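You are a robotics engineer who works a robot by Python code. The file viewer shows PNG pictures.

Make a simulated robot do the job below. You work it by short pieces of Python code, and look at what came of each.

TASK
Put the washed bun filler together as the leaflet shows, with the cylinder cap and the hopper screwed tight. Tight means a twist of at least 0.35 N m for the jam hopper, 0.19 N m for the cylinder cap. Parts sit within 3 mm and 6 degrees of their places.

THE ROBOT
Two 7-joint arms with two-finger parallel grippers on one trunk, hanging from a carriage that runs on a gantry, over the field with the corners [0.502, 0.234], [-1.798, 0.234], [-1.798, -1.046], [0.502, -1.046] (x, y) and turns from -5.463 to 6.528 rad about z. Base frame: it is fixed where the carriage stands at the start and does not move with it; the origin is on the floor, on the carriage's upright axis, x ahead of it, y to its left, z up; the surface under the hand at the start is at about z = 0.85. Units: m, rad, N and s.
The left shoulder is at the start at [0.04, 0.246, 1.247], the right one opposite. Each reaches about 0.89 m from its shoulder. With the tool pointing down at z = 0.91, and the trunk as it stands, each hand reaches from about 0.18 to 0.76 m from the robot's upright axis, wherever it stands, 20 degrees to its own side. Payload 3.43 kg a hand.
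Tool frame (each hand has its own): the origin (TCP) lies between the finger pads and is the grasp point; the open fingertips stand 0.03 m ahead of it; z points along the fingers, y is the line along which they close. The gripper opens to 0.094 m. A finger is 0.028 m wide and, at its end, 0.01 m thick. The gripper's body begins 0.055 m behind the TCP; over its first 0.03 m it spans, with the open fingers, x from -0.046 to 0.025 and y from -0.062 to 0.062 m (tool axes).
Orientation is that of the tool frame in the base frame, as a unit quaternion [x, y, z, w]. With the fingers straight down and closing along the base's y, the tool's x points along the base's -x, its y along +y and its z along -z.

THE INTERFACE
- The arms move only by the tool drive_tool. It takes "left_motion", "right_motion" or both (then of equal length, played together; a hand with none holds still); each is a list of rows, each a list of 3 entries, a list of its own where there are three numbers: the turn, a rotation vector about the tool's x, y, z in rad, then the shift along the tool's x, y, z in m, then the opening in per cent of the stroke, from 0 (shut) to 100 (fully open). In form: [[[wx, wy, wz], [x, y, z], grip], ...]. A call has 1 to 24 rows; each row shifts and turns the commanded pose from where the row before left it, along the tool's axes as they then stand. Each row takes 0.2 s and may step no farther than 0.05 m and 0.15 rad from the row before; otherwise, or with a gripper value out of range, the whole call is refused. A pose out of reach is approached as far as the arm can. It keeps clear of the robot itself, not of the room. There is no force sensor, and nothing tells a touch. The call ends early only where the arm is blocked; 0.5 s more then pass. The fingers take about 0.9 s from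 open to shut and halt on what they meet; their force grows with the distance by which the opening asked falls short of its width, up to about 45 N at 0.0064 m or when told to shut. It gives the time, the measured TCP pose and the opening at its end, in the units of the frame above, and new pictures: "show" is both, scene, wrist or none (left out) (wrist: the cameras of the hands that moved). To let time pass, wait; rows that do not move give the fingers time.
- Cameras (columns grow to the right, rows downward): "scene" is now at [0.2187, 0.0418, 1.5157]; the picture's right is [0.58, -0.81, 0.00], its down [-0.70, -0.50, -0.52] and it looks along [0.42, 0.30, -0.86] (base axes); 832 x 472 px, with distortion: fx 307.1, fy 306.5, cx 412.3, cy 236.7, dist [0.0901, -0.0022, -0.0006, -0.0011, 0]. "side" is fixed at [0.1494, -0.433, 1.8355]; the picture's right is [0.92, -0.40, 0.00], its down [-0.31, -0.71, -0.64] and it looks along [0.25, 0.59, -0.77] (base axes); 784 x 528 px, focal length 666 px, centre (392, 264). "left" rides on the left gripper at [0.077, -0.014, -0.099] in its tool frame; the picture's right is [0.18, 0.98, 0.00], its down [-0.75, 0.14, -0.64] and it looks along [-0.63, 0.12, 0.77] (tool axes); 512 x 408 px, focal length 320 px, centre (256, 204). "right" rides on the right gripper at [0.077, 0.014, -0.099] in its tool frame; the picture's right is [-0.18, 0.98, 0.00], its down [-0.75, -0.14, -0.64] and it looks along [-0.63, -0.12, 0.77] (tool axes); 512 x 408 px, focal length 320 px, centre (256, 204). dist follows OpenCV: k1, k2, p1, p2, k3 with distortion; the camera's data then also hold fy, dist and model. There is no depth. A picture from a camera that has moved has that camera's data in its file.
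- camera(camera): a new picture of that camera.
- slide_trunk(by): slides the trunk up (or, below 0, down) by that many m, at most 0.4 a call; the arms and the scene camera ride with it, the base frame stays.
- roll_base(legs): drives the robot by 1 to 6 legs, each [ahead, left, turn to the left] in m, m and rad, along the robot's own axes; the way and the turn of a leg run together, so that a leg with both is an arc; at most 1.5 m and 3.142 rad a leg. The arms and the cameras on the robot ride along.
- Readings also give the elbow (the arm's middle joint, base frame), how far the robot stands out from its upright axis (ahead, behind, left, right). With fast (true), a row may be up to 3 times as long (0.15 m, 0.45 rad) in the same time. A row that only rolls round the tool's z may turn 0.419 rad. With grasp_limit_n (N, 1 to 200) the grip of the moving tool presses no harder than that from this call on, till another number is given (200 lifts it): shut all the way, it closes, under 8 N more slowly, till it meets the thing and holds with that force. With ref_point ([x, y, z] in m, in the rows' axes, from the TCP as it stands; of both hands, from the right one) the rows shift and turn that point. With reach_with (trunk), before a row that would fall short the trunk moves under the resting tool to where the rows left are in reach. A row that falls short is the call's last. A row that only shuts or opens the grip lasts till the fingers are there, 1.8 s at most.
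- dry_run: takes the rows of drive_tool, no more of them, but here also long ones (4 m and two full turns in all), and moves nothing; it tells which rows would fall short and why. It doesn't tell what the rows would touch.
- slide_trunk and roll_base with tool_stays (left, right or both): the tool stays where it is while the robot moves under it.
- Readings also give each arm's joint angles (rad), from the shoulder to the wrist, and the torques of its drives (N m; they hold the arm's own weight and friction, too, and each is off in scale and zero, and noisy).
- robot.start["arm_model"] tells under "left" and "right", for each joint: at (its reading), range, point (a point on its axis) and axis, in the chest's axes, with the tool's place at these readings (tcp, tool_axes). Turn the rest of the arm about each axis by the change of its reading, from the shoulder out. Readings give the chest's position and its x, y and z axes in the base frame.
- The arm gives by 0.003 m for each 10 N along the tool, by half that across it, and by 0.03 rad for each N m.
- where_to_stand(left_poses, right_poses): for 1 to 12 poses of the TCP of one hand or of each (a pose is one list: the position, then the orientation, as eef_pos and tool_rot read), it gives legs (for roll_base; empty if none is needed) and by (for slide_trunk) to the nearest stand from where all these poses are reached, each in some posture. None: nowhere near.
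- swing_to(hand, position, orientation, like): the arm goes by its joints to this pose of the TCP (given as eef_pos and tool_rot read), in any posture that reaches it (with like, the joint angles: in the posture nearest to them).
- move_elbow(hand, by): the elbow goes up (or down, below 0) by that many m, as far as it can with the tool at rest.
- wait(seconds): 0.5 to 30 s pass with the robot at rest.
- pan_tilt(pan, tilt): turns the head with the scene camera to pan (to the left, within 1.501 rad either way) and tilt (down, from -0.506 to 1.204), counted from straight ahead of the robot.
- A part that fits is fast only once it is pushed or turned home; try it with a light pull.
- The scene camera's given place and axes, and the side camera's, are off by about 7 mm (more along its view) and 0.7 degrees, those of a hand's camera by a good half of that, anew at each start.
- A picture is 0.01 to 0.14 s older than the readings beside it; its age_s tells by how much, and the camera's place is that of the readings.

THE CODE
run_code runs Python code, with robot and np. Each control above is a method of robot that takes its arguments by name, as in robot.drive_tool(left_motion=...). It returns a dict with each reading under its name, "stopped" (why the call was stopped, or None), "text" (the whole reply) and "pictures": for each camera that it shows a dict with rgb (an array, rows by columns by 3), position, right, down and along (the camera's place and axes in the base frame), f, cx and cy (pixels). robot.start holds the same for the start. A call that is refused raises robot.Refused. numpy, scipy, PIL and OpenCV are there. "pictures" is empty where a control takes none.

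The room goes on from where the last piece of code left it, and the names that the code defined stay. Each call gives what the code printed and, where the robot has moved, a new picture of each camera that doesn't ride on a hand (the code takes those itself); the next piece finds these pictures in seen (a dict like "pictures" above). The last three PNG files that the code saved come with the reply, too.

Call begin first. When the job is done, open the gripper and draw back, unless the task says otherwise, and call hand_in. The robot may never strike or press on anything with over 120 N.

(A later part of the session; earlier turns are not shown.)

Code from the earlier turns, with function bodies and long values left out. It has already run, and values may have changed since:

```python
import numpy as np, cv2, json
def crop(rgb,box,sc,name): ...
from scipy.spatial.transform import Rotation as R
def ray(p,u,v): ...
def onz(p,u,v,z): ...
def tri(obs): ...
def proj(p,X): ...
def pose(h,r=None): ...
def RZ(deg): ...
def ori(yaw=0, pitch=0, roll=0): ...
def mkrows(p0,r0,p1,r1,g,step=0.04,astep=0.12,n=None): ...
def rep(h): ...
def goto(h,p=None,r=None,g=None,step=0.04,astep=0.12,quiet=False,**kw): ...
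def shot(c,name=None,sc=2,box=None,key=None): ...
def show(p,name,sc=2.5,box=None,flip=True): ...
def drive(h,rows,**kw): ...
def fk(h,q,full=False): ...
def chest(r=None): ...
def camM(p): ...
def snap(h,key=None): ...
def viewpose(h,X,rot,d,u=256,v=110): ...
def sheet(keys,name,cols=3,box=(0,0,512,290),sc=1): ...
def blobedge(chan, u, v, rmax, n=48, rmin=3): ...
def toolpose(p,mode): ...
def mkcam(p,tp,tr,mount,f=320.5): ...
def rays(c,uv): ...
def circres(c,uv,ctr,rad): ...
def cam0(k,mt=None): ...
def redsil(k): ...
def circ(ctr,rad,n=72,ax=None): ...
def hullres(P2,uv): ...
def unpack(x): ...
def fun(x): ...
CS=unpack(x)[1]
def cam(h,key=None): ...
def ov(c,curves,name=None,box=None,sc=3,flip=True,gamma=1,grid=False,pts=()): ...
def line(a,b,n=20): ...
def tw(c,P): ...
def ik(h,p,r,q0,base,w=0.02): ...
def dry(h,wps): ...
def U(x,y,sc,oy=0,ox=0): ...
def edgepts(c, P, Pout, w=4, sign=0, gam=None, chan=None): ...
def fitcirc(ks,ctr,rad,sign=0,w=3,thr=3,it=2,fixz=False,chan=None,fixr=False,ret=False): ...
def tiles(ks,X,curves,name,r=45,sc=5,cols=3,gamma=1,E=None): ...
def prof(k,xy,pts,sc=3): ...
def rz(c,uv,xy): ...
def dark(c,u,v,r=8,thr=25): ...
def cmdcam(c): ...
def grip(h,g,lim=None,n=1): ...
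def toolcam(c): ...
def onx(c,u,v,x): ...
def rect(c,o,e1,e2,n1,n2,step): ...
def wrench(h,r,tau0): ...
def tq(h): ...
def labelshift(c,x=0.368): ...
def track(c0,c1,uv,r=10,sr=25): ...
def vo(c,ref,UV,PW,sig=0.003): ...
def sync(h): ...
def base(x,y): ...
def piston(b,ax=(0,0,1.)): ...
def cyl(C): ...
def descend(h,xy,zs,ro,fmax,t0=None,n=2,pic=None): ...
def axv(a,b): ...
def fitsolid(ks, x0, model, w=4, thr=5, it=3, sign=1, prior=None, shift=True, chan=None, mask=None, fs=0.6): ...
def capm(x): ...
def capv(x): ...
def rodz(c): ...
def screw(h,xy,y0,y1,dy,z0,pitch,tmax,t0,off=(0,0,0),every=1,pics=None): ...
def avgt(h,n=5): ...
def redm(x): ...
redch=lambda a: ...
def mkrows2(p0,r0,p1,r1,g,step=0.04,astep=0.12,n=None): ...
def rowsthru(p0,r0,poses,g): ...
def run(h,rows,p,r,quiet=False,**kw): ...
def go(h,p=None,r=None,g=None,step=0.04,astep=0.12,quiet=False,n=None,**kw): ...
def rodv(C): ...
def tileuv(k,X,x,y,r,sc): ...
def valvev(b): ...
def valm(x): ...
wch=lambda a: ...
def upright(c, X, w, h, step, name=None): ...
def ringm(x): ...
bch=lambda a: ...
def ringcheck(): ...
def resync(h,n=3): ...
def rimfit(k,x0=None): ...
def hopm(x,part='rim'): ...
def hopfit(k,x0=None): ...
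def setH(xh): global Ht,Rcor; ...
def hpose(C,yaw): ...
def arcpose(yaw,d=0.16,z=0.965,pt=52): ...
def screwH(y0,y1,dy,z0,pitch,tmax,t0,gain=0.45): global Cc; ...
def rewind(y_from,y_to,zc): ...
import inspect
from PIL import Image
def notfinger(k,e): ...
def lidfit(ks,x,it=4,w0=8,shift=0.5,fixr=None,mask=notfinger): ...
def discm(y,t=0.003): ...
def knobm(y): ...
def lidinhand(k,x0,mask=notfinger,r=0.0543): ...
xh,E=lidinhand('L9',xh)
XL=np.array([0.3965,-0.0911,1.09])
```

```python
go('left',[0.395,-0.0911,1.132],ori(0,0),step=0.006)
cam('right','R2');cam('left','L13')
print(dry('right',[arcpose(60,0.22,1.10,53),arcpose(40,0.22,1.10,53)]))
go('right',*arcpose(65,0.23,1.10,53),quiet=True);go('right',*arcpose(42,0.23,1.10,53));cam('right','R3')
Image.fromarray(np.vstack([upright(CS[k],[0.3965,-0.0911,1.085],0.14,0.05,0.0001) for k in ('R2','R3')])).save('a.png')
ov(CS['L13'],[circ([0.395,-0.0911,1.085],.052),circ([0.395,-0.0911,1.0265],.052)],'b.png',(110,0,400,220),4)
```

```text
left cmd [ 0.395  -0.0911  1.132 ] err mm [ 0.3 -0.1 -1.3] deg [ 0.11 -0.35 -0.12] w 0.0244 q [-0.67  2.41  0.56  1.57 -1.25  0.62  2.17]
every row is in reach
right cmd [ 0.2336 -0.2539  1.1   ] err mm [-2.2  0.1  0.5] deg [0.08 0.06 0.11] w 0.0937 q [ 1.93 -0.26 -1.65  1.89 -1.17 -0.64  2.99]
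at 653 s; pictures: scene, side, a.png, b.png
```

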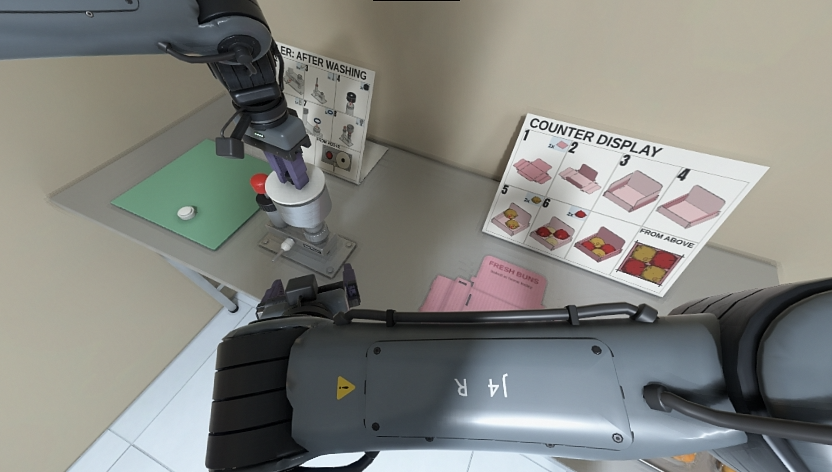

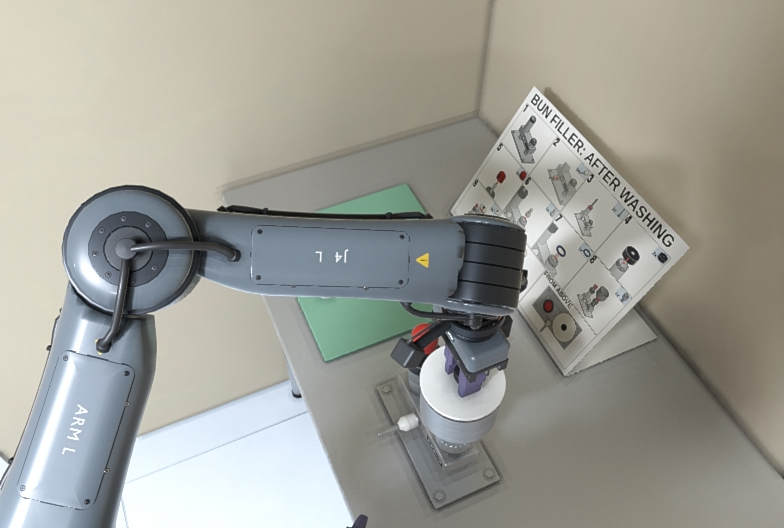

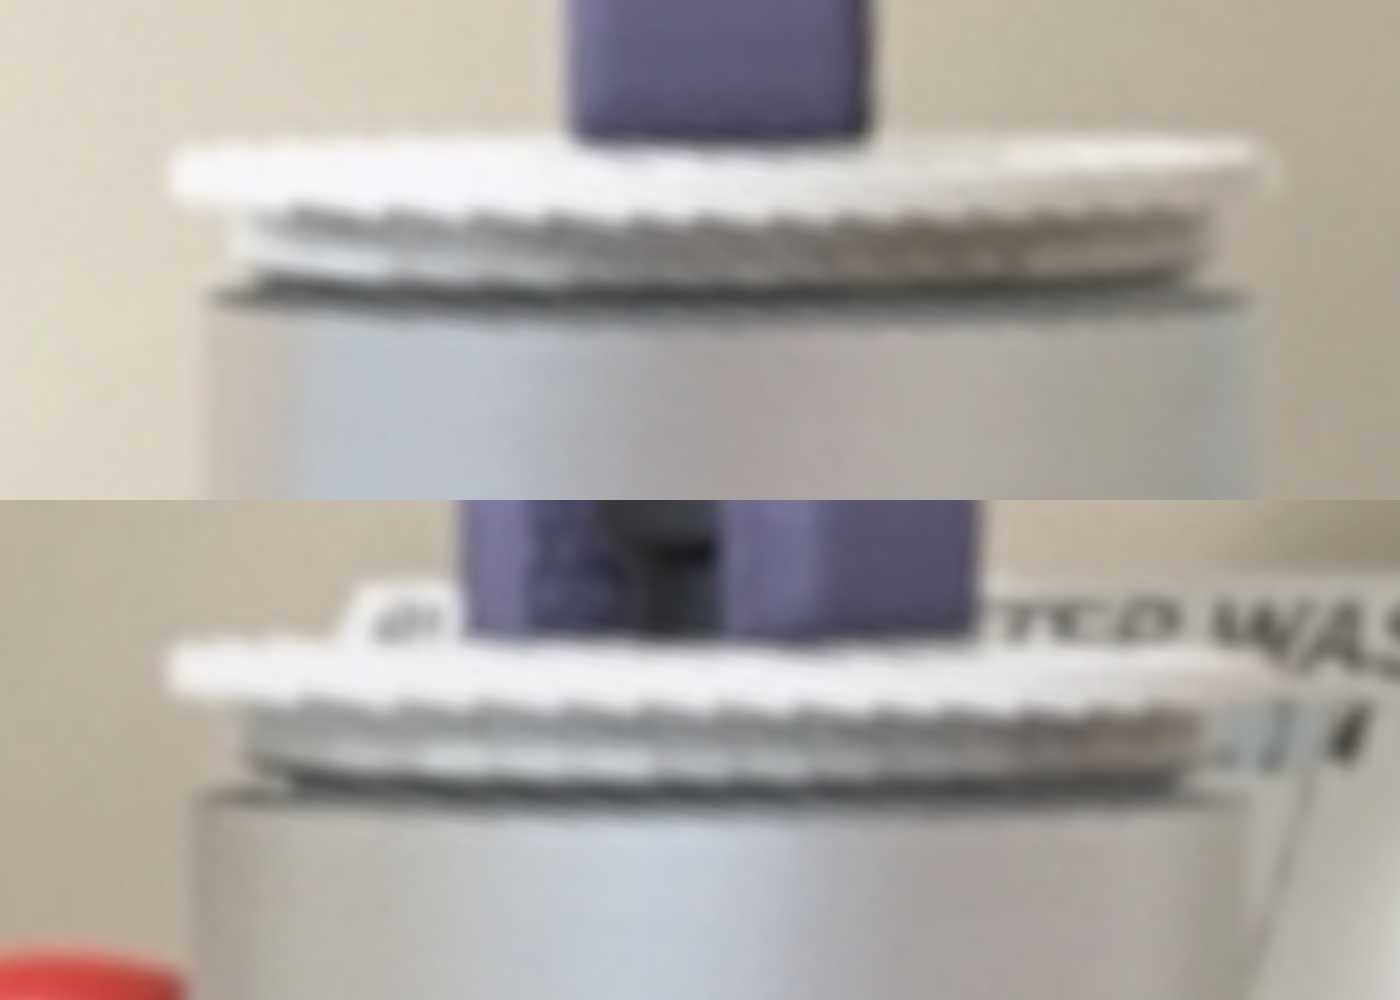

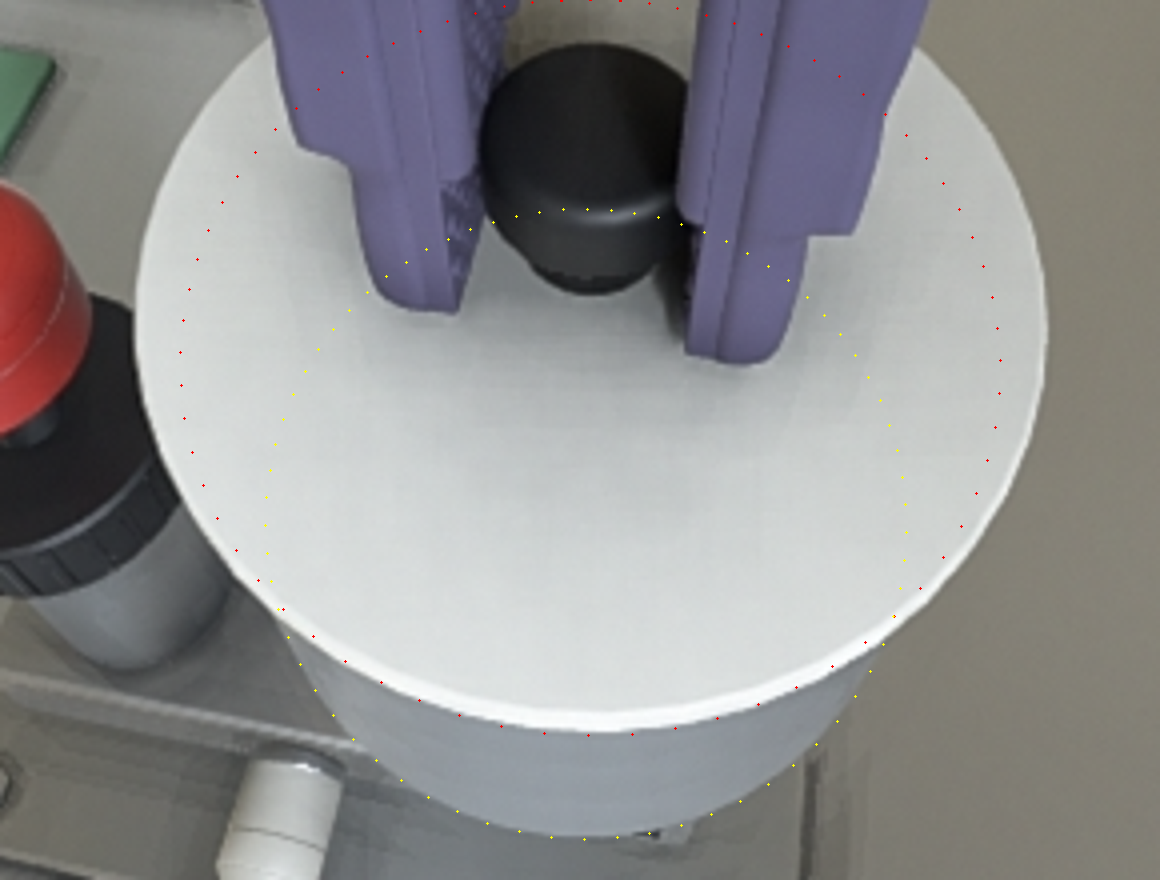

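```python
go('left',[0.3957,-0.0903,1.131],ori(0,0),n=2)
t0=avgt('left',2).mean(0)
zl=descend('left',[0.3957,-0.0903],np.arange(1.1295,1.1165,-0.0015),ori(0,0),9,t0)
print(zl);cam('right','R4');cam('left','L14')
upright(CS['R4'],[0.3965,-0.0911,1.085],0.14,0.05,0.0001,'a.png')
xh,E=lidinhand('L14',xh)
```

```text
left cmd [ 0.3957 -0.0903  1.131 ] err mm [ 1.7  1.2 -1.3] deg [ 0.11 -0.35 -0.12] w 0.0244 q [-0.67  2.42  0.56  1.56 -1.25  0.62  2.17]
z 1.1295 err [1.7 0.7 0.2] rot [ 0.11 -0.46 -0.12] F [ 0.1 -0.2 -1.1] M [ 0.12 -0.1   0.03] t7 0.03 w 0.0244 
z 1.1280 err [ 0.9 -0.2  0.2] rot [ 0.11 -0.46 -0.12] F [-0.4 -1.  -0.5] M [ 0.19 -0.19 -0.01] t7 -0.01 w 0.0244 
z 1.1265 err [ 0.9 -0.8  0.5] rot [-0.   -0.46 -0.12] F [ 0.  -0.6 -0.3] M [ 0.14 -0.21  0.05] t7 0.05 w 0.0244 
z 1.1250 err [0.3 0.1 1.3] rot [-0.   -0.58 -0.23] F [ 0.5 -1.2 -3.3] M [ 0.27 -0.18  0.04] t7 0.04 w 0.0244 
z 1.1235 err [0.1 0.2 2.3] rot [-0.   -0.58 -0.23] F [ 1.9 -0.5 -6.4] M [ 0.18 -0.18  0.04] t7 0.04 w 0.0244 
z 1.1220 err [-0.2  0.2  3.5] rot [ 0.23 -0.8  -0.34] F [  4.4   0.2 -10.1] M [ 0.08 -0.02  0.04] t7 0.04 w 0.0244 
1.1219999999999997
solid [ 0.0002 -0.0001  0.9671 -0.0252 -0.0008] shifts [ 0. -0.] med res 0.12
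tilt [-1.4465 -0.0477]
at 658 s; pictures: scene, side, a.png
```

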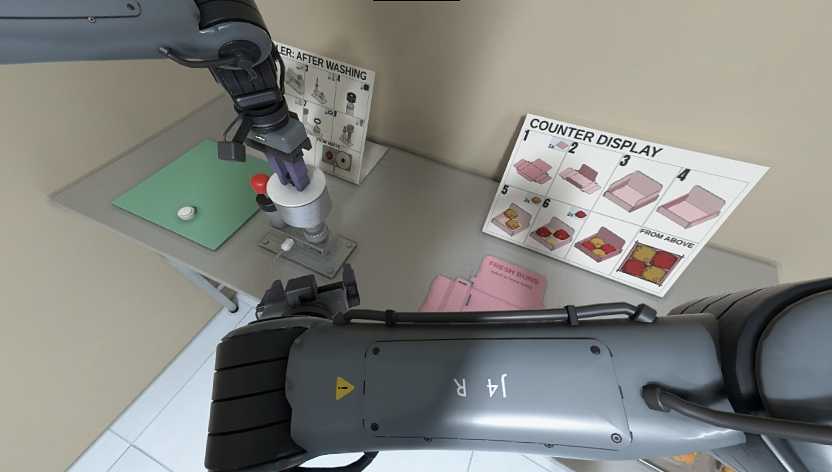

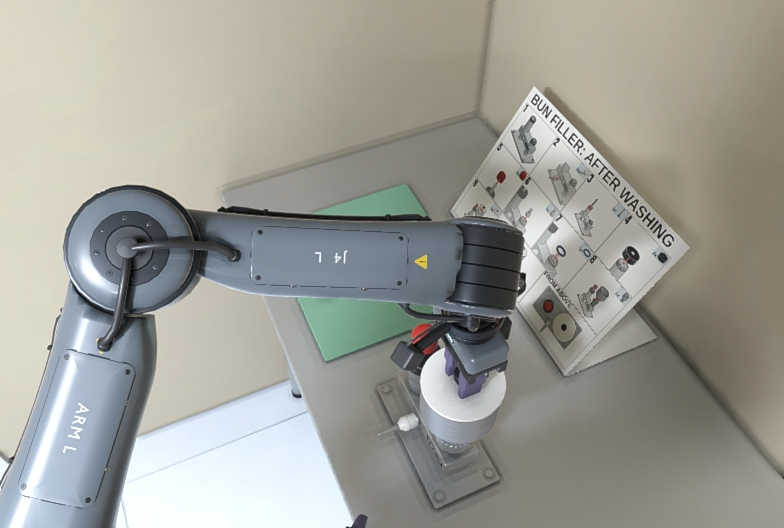

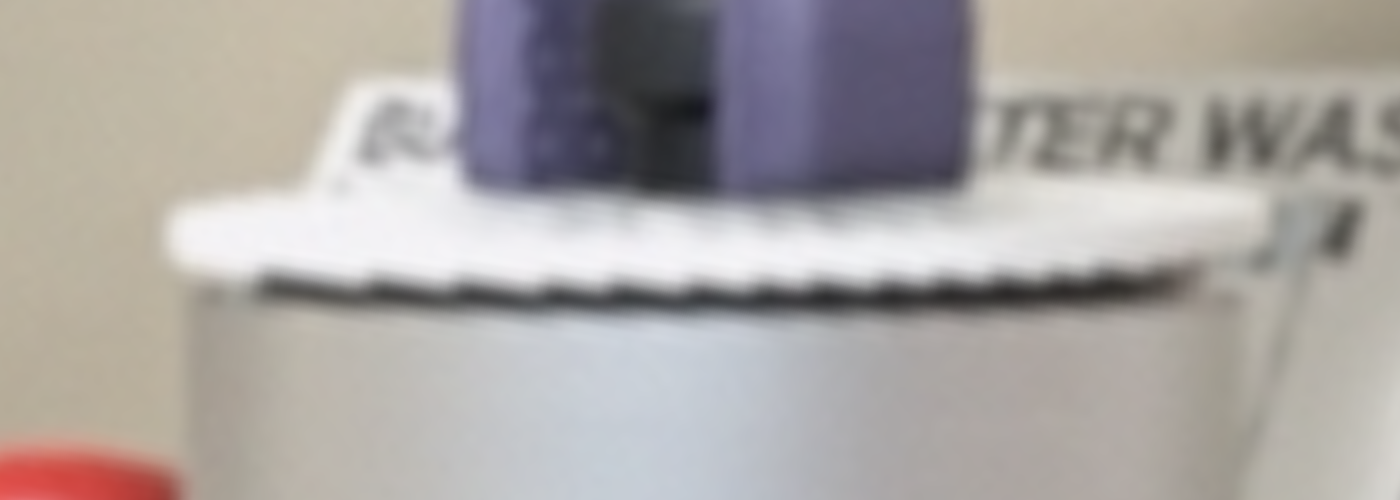

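```python
grip('left',0,200,2)
ims=[]
def pic(z):
    c=cam('right','Rp');ims.append(upright(c,[0.3965,-0.0911,1.083],0.14,0.02,0.0001));return ''
zl=descend('left',[0.3957,-0.0903],np.arange(1.1205,1.1125,-0.0015),ori(0,0),24,t0,pic=pic)
print(zl);cam('left','L15');xh,E=lidinhand('L15',xh)
Image.fromarray(np.vstack(ims)).save('a.png')
```

```text
grip left 0.0245 tq [14.16, 8.02, 5.18, -5.33, 0.66, -0.4, 0.12]
z 1.1205 err [0.5 0.5 5.4] rot [-0.   -0.8  -0.12] F [  5.3   0.1 -12.8] M [ 0.08 -0.03  0.15] t7 0.15 w 0.0244 
z 1.1190 err [ 1.  -0.2  6.8] rot [-0.   -0.92 -0.12] F [  5.4   0.1 -15.3] M [ 0.11 -0.18  0.07] t7 0.07 w 0.0244 
z 1.1175 err [ 0.6 -0.2  8.1] rot [ 0.11 -1.15 -0.  ] F [  8.7   0.6 -18.7] M [0.06 0.08 0.13] t7 0.13 w 0.0244 
z 1.1160 err [0.9 0.1 9.7] rot [ 0.11 -1.15 -0.  ] F [ 12.4   2.2 -22.4] M [-0.    0.38  0.05] t7 0.05 w 0.0244 
z 1.1145 err [ 0.3 -0.2  9.9] rot [ 0.11 -1.38 -0.12] F [ 11.1   1.2 -25.6] M [-0.15  0.08  0.06] t7 0.06 w 0.0244 
1.1144999999999998
solid [ 0.0004 -0.0002  0.9671 -0.0405 -0.0008] shifts [-0. -0.] med res 0.1
tilt [-2.3207 -0.0449]
at 662 s; pictures: scene, side, a.png
```

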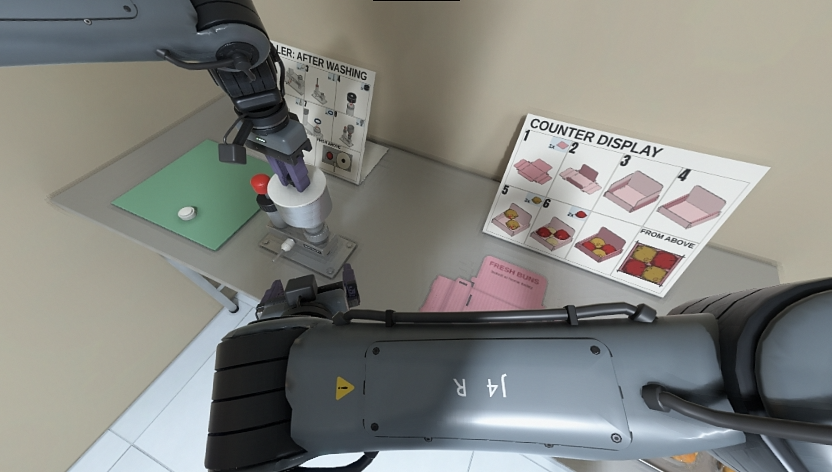

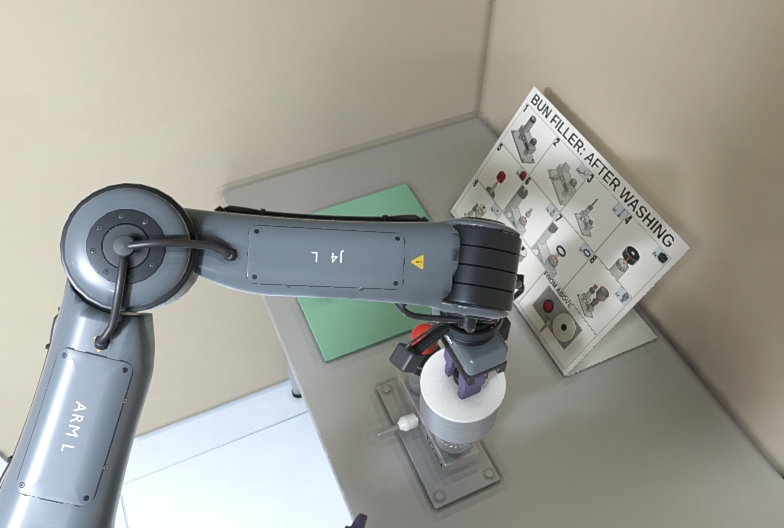

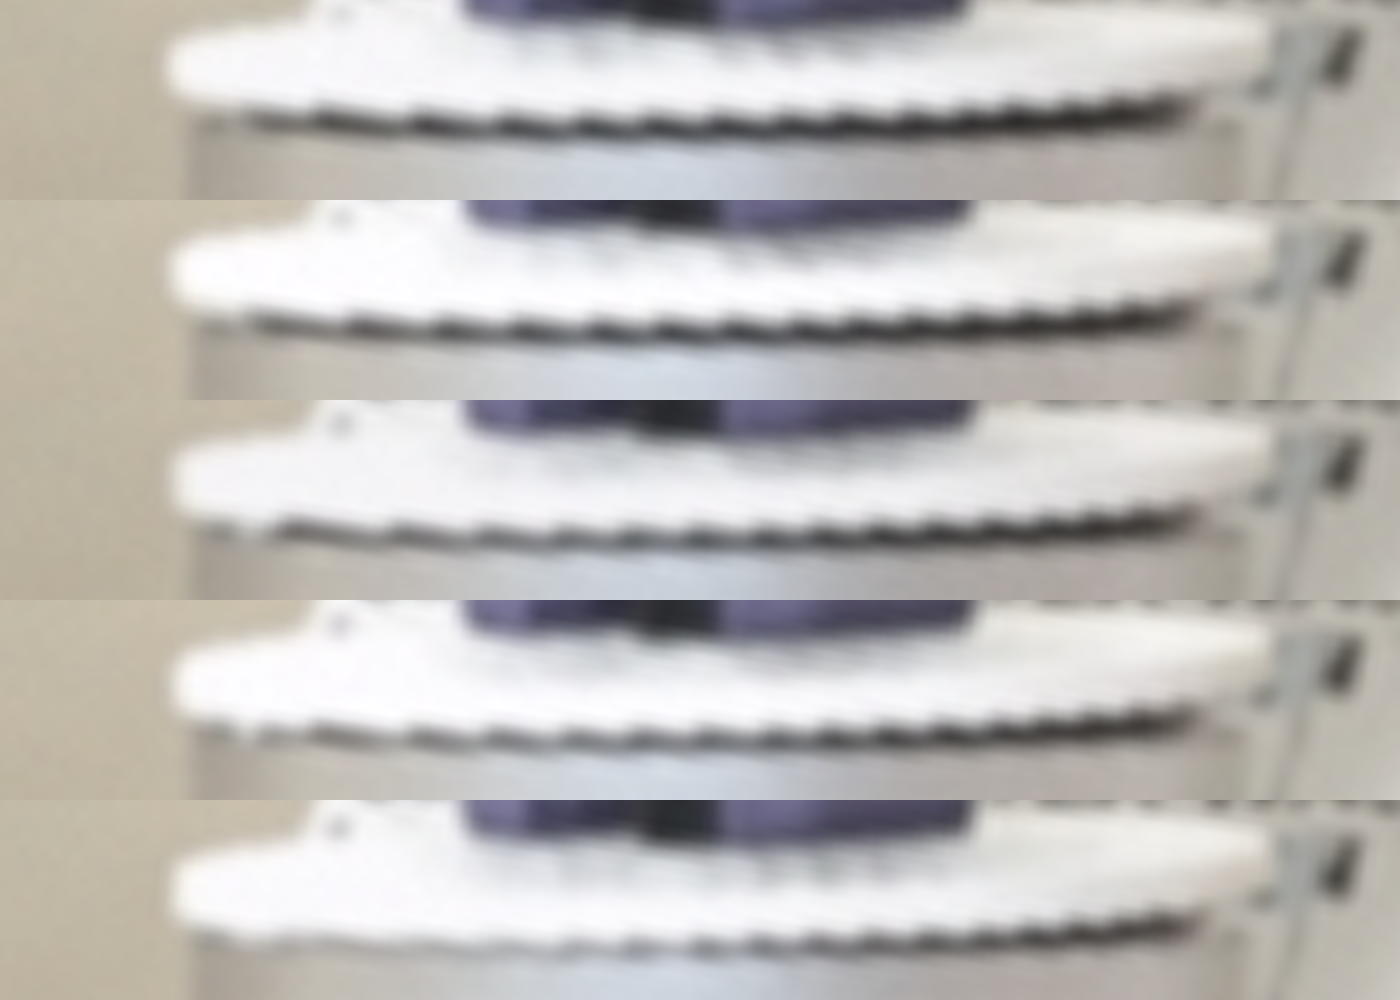

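```python
zl=descend('left',[0.3957,-0.0903],[1.119,1.123,1.126],ori(0,0),99,t0)
go('right',*arcpose(65,0.23,1.095,53),quiet=True);go('right',*arcpose(90,0.21,1.09,53));cam('right','R5')
upright(CS['R5'],[0.3965,-0.0911,1.085],0.14,0.05,0.0001,'a.png')
cam('left','L16');xh,E=lidinhand('L16',xh)
```

```text
z 1.1190 err [ 0.4 -0.4  5.7] rot [ 0.11 -1.03 -0.12] F [  6.3  -0.2 -13.5] M [0.07 0.32 0.05] t7 0.05 w 0.0244 
z 1.1230 err [ 0.9 -0.2  2. ] rot [ 0.23 -0.8  -0.  ] F [ 3.9  1.1 -7. ] M [-0.09  0.42 -0.13] t7 -0.13 w 0.0244 
z 1.1260 err [ 0.1 -0.3  0. ] rot [-0.12 -0.35 -0.  ] F [1.2 0.5 1.6] M [-0.09  0.38 -0.02] t7 -0.02 w 0.0244 
right cmd [ 0.4085 -0.3011  1.09  ] err mm [-1.4  2.2  1.3] deg [-0.2   0.11  0.33] w 0.0937 q [ 1.72  0.14 -1.78  1.4  -0.47  0.36  1.53]
solid [ 0.0002 -0.0002  0.9671 -0.033   0.0013] shifts [ 0. -0.] med res 0.09
tilt [-1.888   0.0751]
at 666 s; pictures: scene, side, a.png
```

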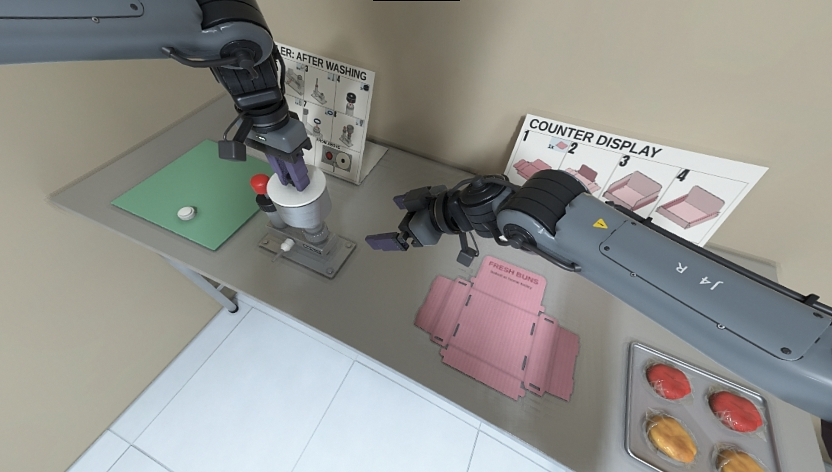

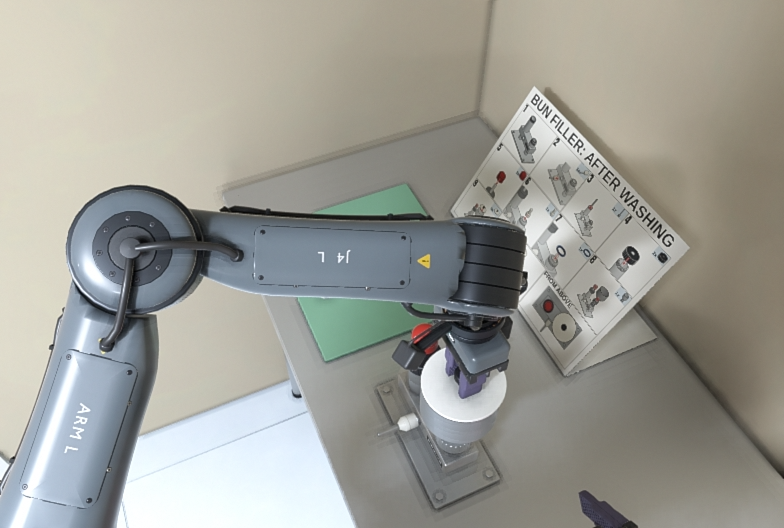

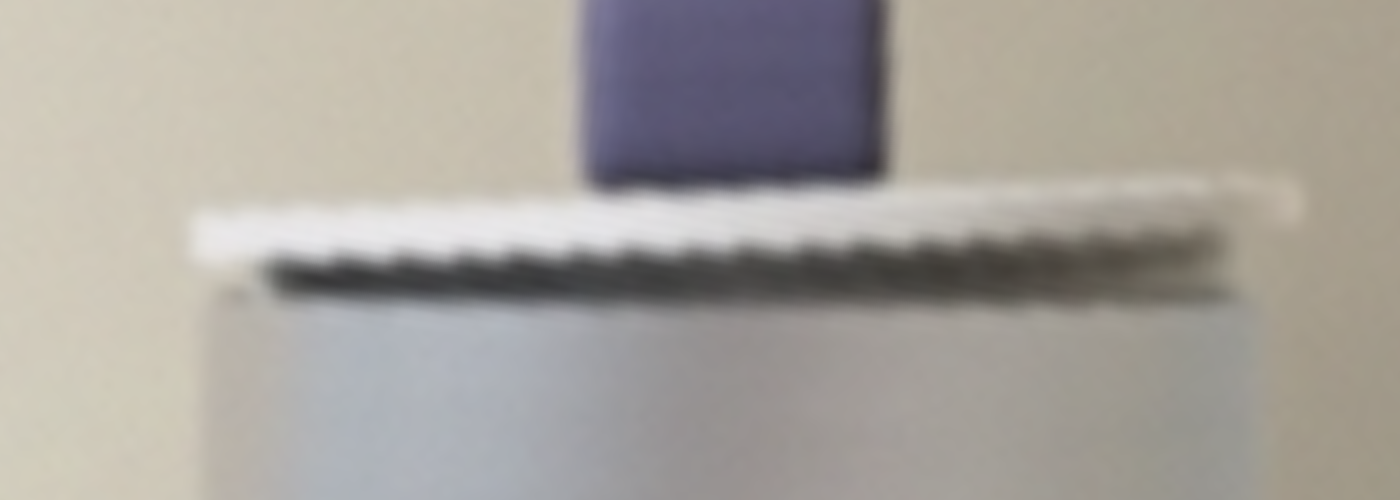

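```python
ro2=R.from_rotvec([0,np.radians(2.2),0])*ori(0,0)
go('left',[0.3957,-0.0903,1.1305],ori(0,0),n=2)
go('left',[0.3957+0.0013-0.0018,-0.0903,1.1305],ro2,n=3)
cam('right','R6');cam('left','L17');xh,E=lidinhand('L17',xh)
upright(CS['R6'],[0.3965,-0.0911,1.085],0.14,0.05,0.0001,'a.png')
ov(CS['L17'],[circ([0.395,-0.0911,1.085],.052),circ([0.395,-0.0911,1.0265],.052)],'b.png',(110,0,400,220),4)
```

```text
left cmd [ 0.3957 -0.0903  1.1305] err mm [ 2.1 -0.7  0.4] deg [-0.   -0.23 -0.  ] w 0.0244 q [-0.67  2.42  0.56  1.56 -1.25  0.63  2.17]
left cmd [ 0.3952 -0.0903  1.1305] err mm [ 2.5 -0.2  0.9] deg [-0.12 -0.25  0.  ] w 0.0244 q [-0.69  2.45  0.55  1.52 -1.27  0.67  2.14]
solid [ 0.0002 -0.0001  0.9671 -0.0332  0.0024] shifts [ 0. -0.] med res 0.09
tilt [-1.9026  0.1378]
at 668 s; pictures: scene, side, a.png, b.png
```

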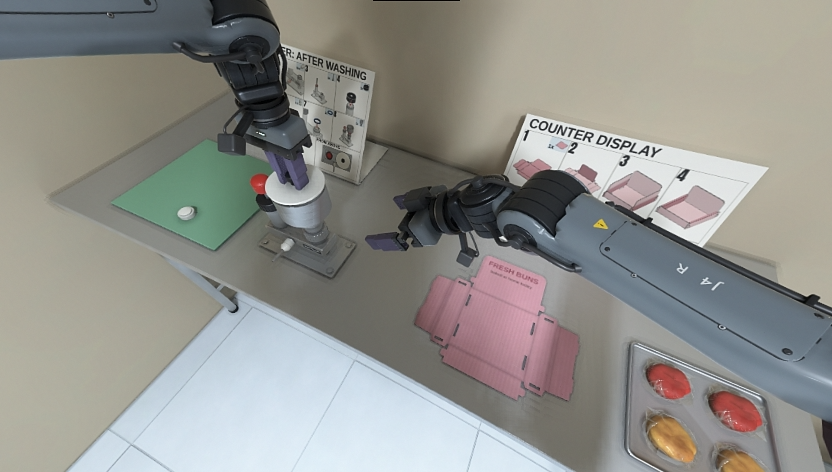

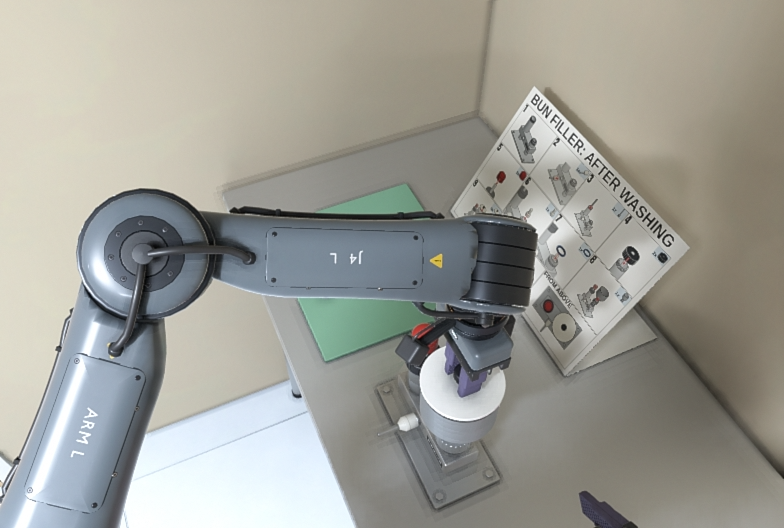

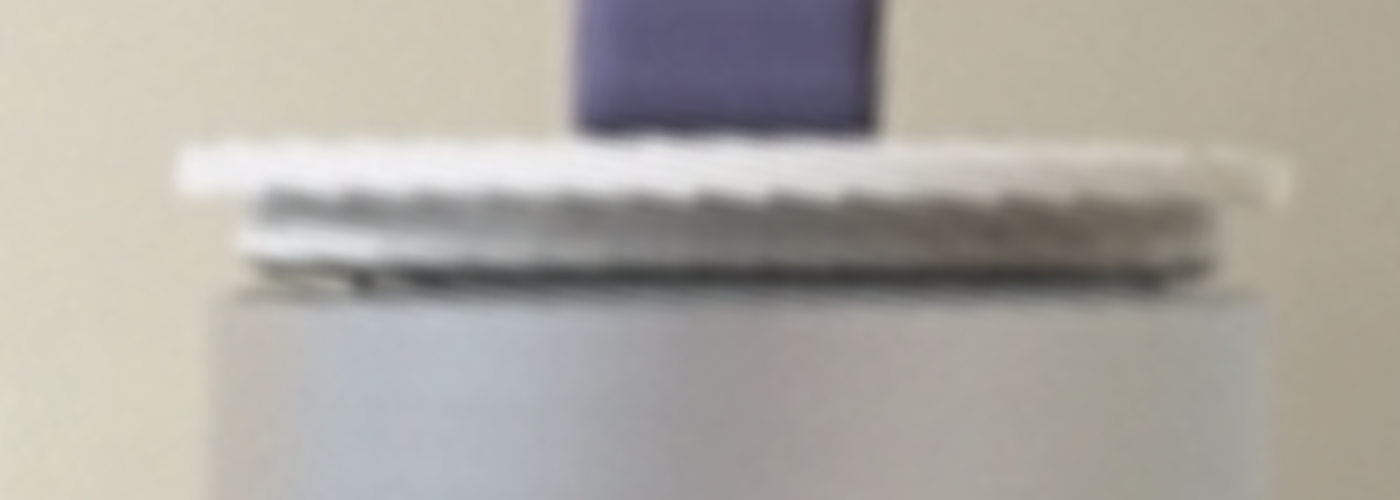

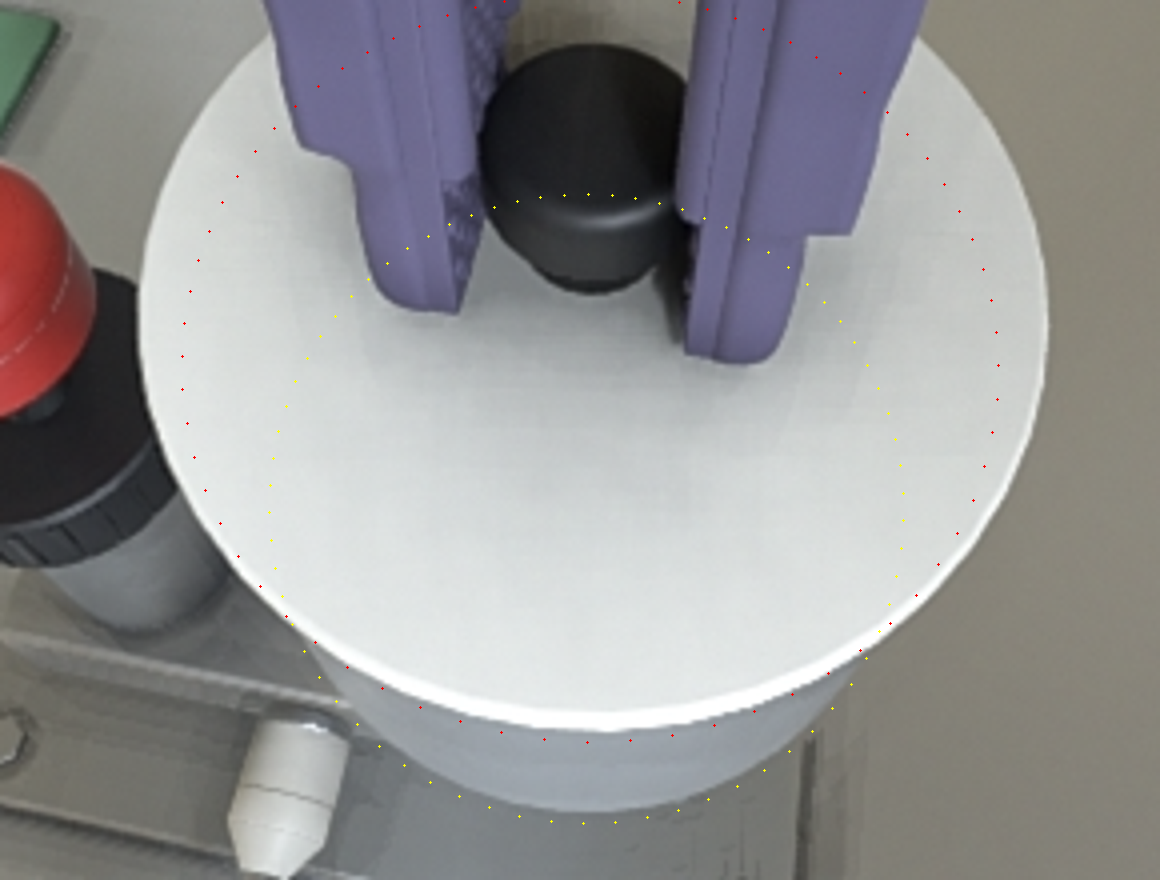

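```python
ims=[];t0=avgt('left',2).mean(0)
def pic(z):
    c=cam('right','Rp');ims.append(upright(c,[0.3965,-0.0911,1.085],0.14,0.02,0.0001));return ''
xyL=[0.3955,-0.0903]
zl=descend('left',xyL,np.arange(1.129,1.1195,-0.0015),ro2,5,t0,pic=pic)
print(zl);cam('left','L18');xh,E=lidinhand('L18',xh)
Image.fromarray(np.vstack(ims)).save('a.png')
```

```text
z 1.1290 err [ 1.8 -0.3 -0.5] rot [-0.12 -0.37  0.  ] F [-0.1 -0.4 -0.9] M [ 0.02 -0.08  0.02] t7 0.02 w 0.0244 
z 1.1275 err [ 2.2 -0.1 -0.2] rot [-0.12 -0.37  0.  ] F [-0.1 -0.9 -0.9] M [ 0.19 -0.11  0.07] t7 0.08 w 0.0244 
z 1.1260 err [1.3 0.2 0.2] rot [-0.12 -0.37  0.  ] F [ 0.1 -0.  -0.2] M [-0.04  0.03 -0.04] t7 -0.04 w 0.0244 
z 1.1245 err [1.3 0.2 1.7] rot [-0.12 -0.37  0.  ] F [-0.4 -0.8 -1.5] M [ 0.15 -0.16  0.02] t7 0.03 w 0.0244 
z 1.1230 err [ 1.7 -0.8  1. ] rot [-0.12 -0.37  0.  ] F [ 0.3 -1.2  0.7] M [ 0.26  0.15 -0.03] t7 -0.02 w 0.0244 
z 1.1215 err [ 1.1  0.1 -0.2] rot [-0.12 -0.25  0.  ] F [-1.  -1.3 -0.8] M [ 0.23 -0.31  0.04] t7 0.05 w 0.0244 
z 1.1200 err [ 0.8 -0.5  1.6] rot [-0.12 -0.37  0.  ] F [-0.9 -1.1 -0.1] M [ 0.14 -0.18  0.02] t7 0.02 w 0.0244 
None
solid [ 0.0002 -0.0001  0.9671 -0.0307  0.003 ] shifts [ 0. -0.] med res 0.09
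tilt [-1.7599  0.1717]
at 674 s; pictures: scene, side, a.png
```

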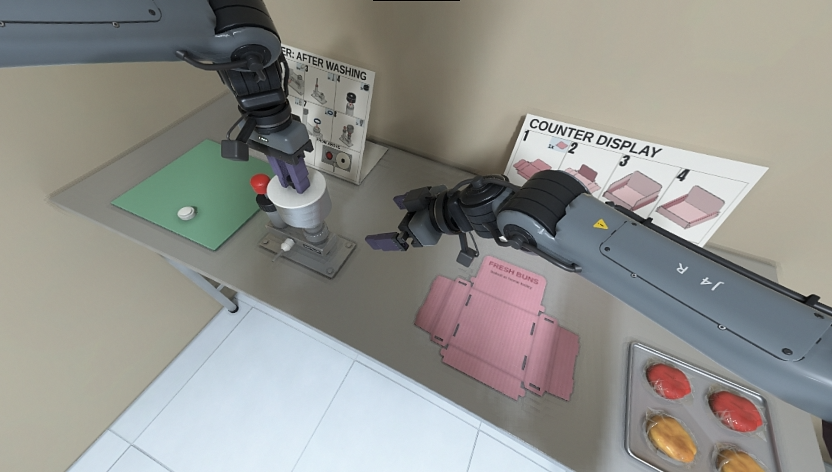

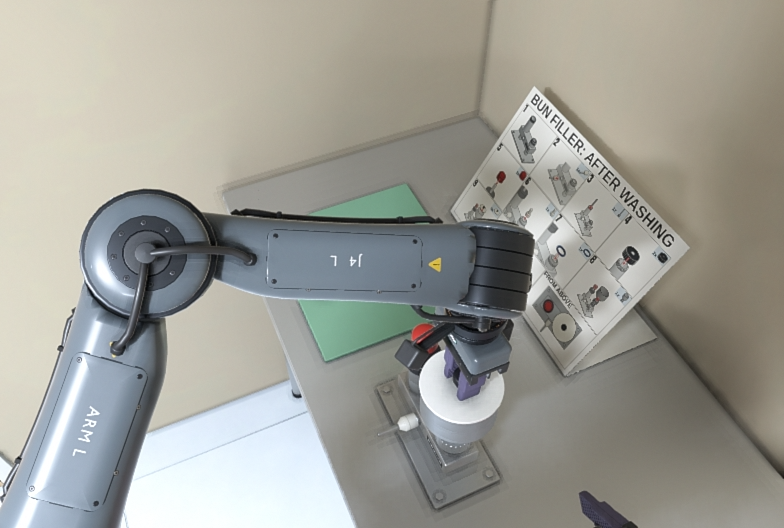

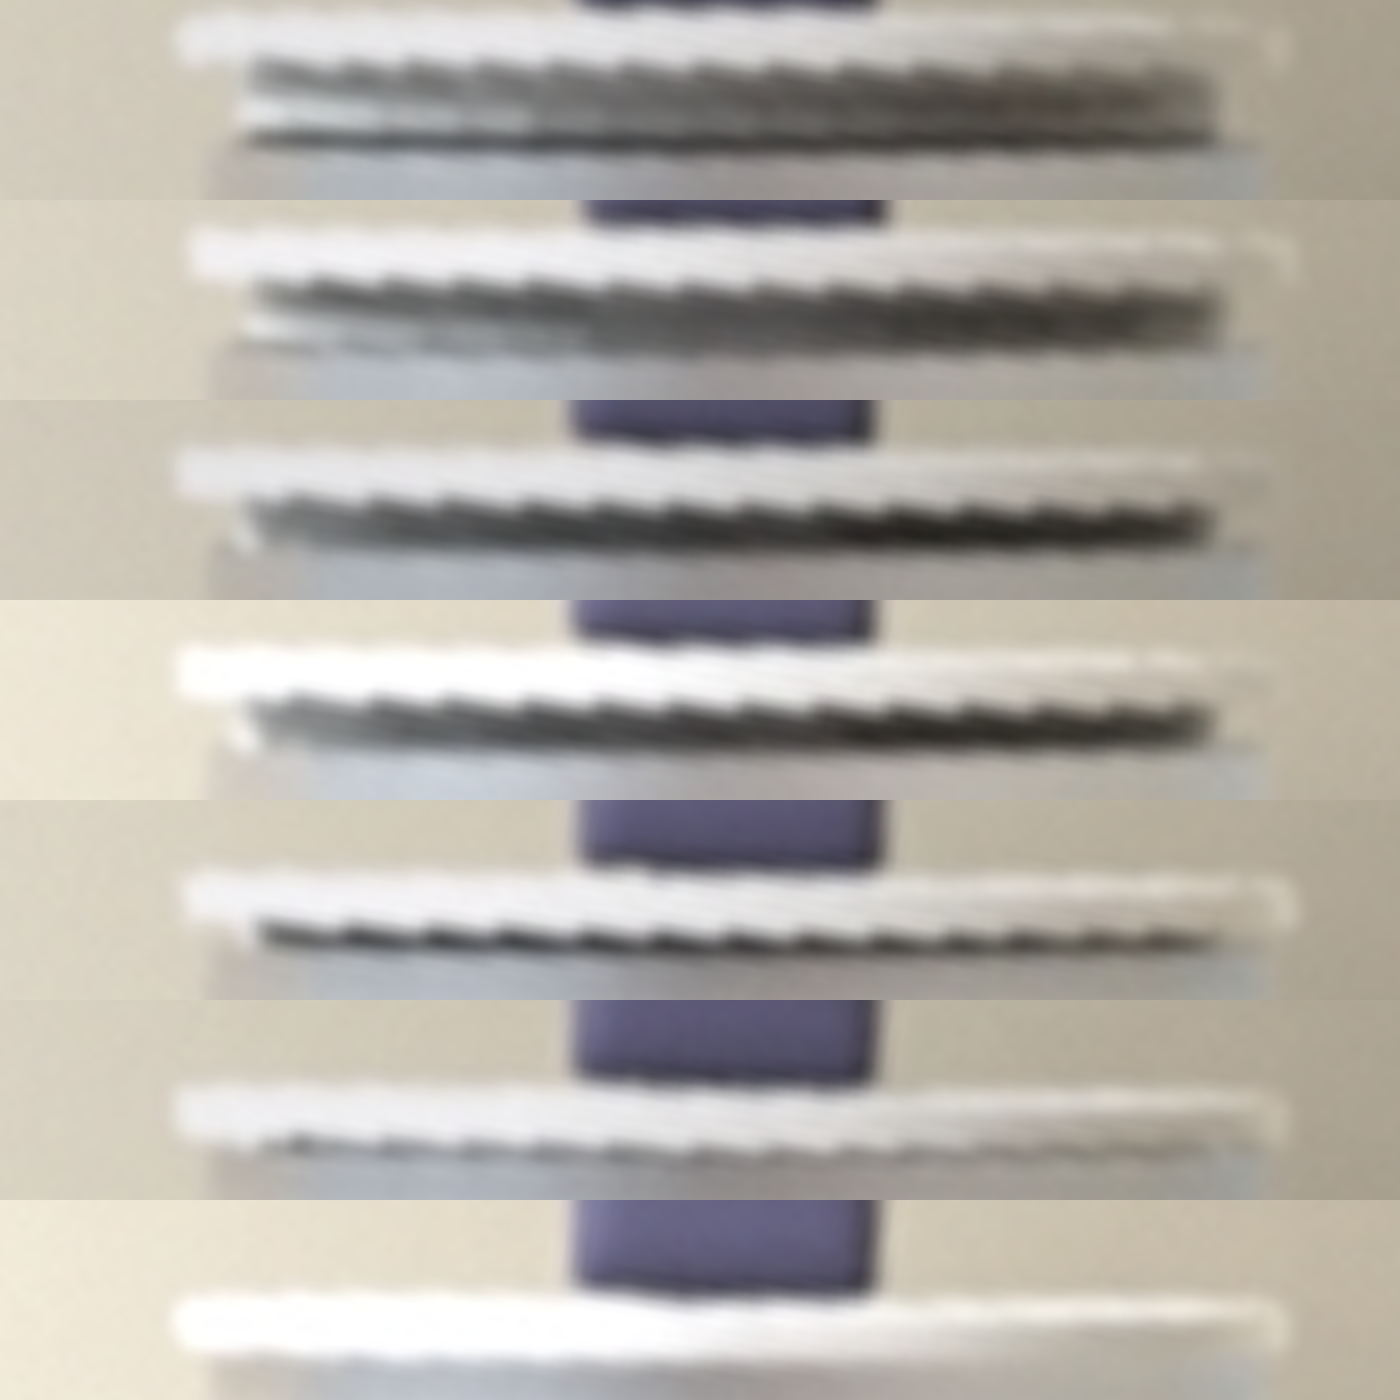

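```python
ims=[]
zl=descend('left',xyL,np.arange(1.1185,1.1125,-0.0015),ro2,14,t0,pic=pic)
print(zl)
descend('left',xyL,[1.1175,1.1195],ro2,99,t0,pic=pic)
cam('left','L19');xh,E=lidinhand('L19',xh)
Image.fromarray(np.vstack(ims)).save('a.png')
```

```text
z 1.1185 err [ 0.5 -0.1  3.2] rot [-0.23 -0.6   0.  ] F [ 1.6 -2.9 -5.7] M [0.35 0.3  0.01] t7 0.02 w 0.0244 
z 1.1170 err [ 0.3 -0.   4.4] rot [-0.23 -0.48  0.  ] F [ 2.  -1.5 -7.4] M [ 0.16 -0.07  0.04] t7 0.04 w 0.0244 
z 1.1155 err [0.4 0.  5.9] rot [-0.23 -0.48  0.  ] F [  4.7  -0.7 -13.1] M [ 0.3  -0.    0.04] t7 0.05 w 0.0244 
z 1.1140 err [ 0.5 -0.2  7.7] rot [-0.23 -0.48  0.  ] F [  5.   -0.6 -13.7] M [ 0.26  0.23 -0.03] t7 -0.02 w 0.0244 
z 1.1125 err [ 0.6 -0.1  9.2] rot [-0.23 -0.48  0.  ] F [  7.1  -0.4 -18.8] M [0.29 0.01 0.07] t7 0.08 w 0.0244 
1.1124999999999998
z 1.1175 err [0.4 0.  4. ] rot [-0.23 -0.48  0.  ] F [ 3.8 -1.5 -6.4] M [-0.05  0.34  0.01] t7 0.01 w 0.0244 
z 1.1195 err [ 0.4 -0.4  1.6] rot [-0.23 -0.48  0.  ] F [ 0.7 -0.  -1.4] M [-0.06  0.17 -0.03] t7 -0.03 w 0.0244 
solid [ 0.0003 -0.0001  0.9671 -0.0359  0.0024] shifts [ 0. -0.] med res 0.09
tilt [-2.057   0.1383]
at 677 s; pictures: scene, side, a.png
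```

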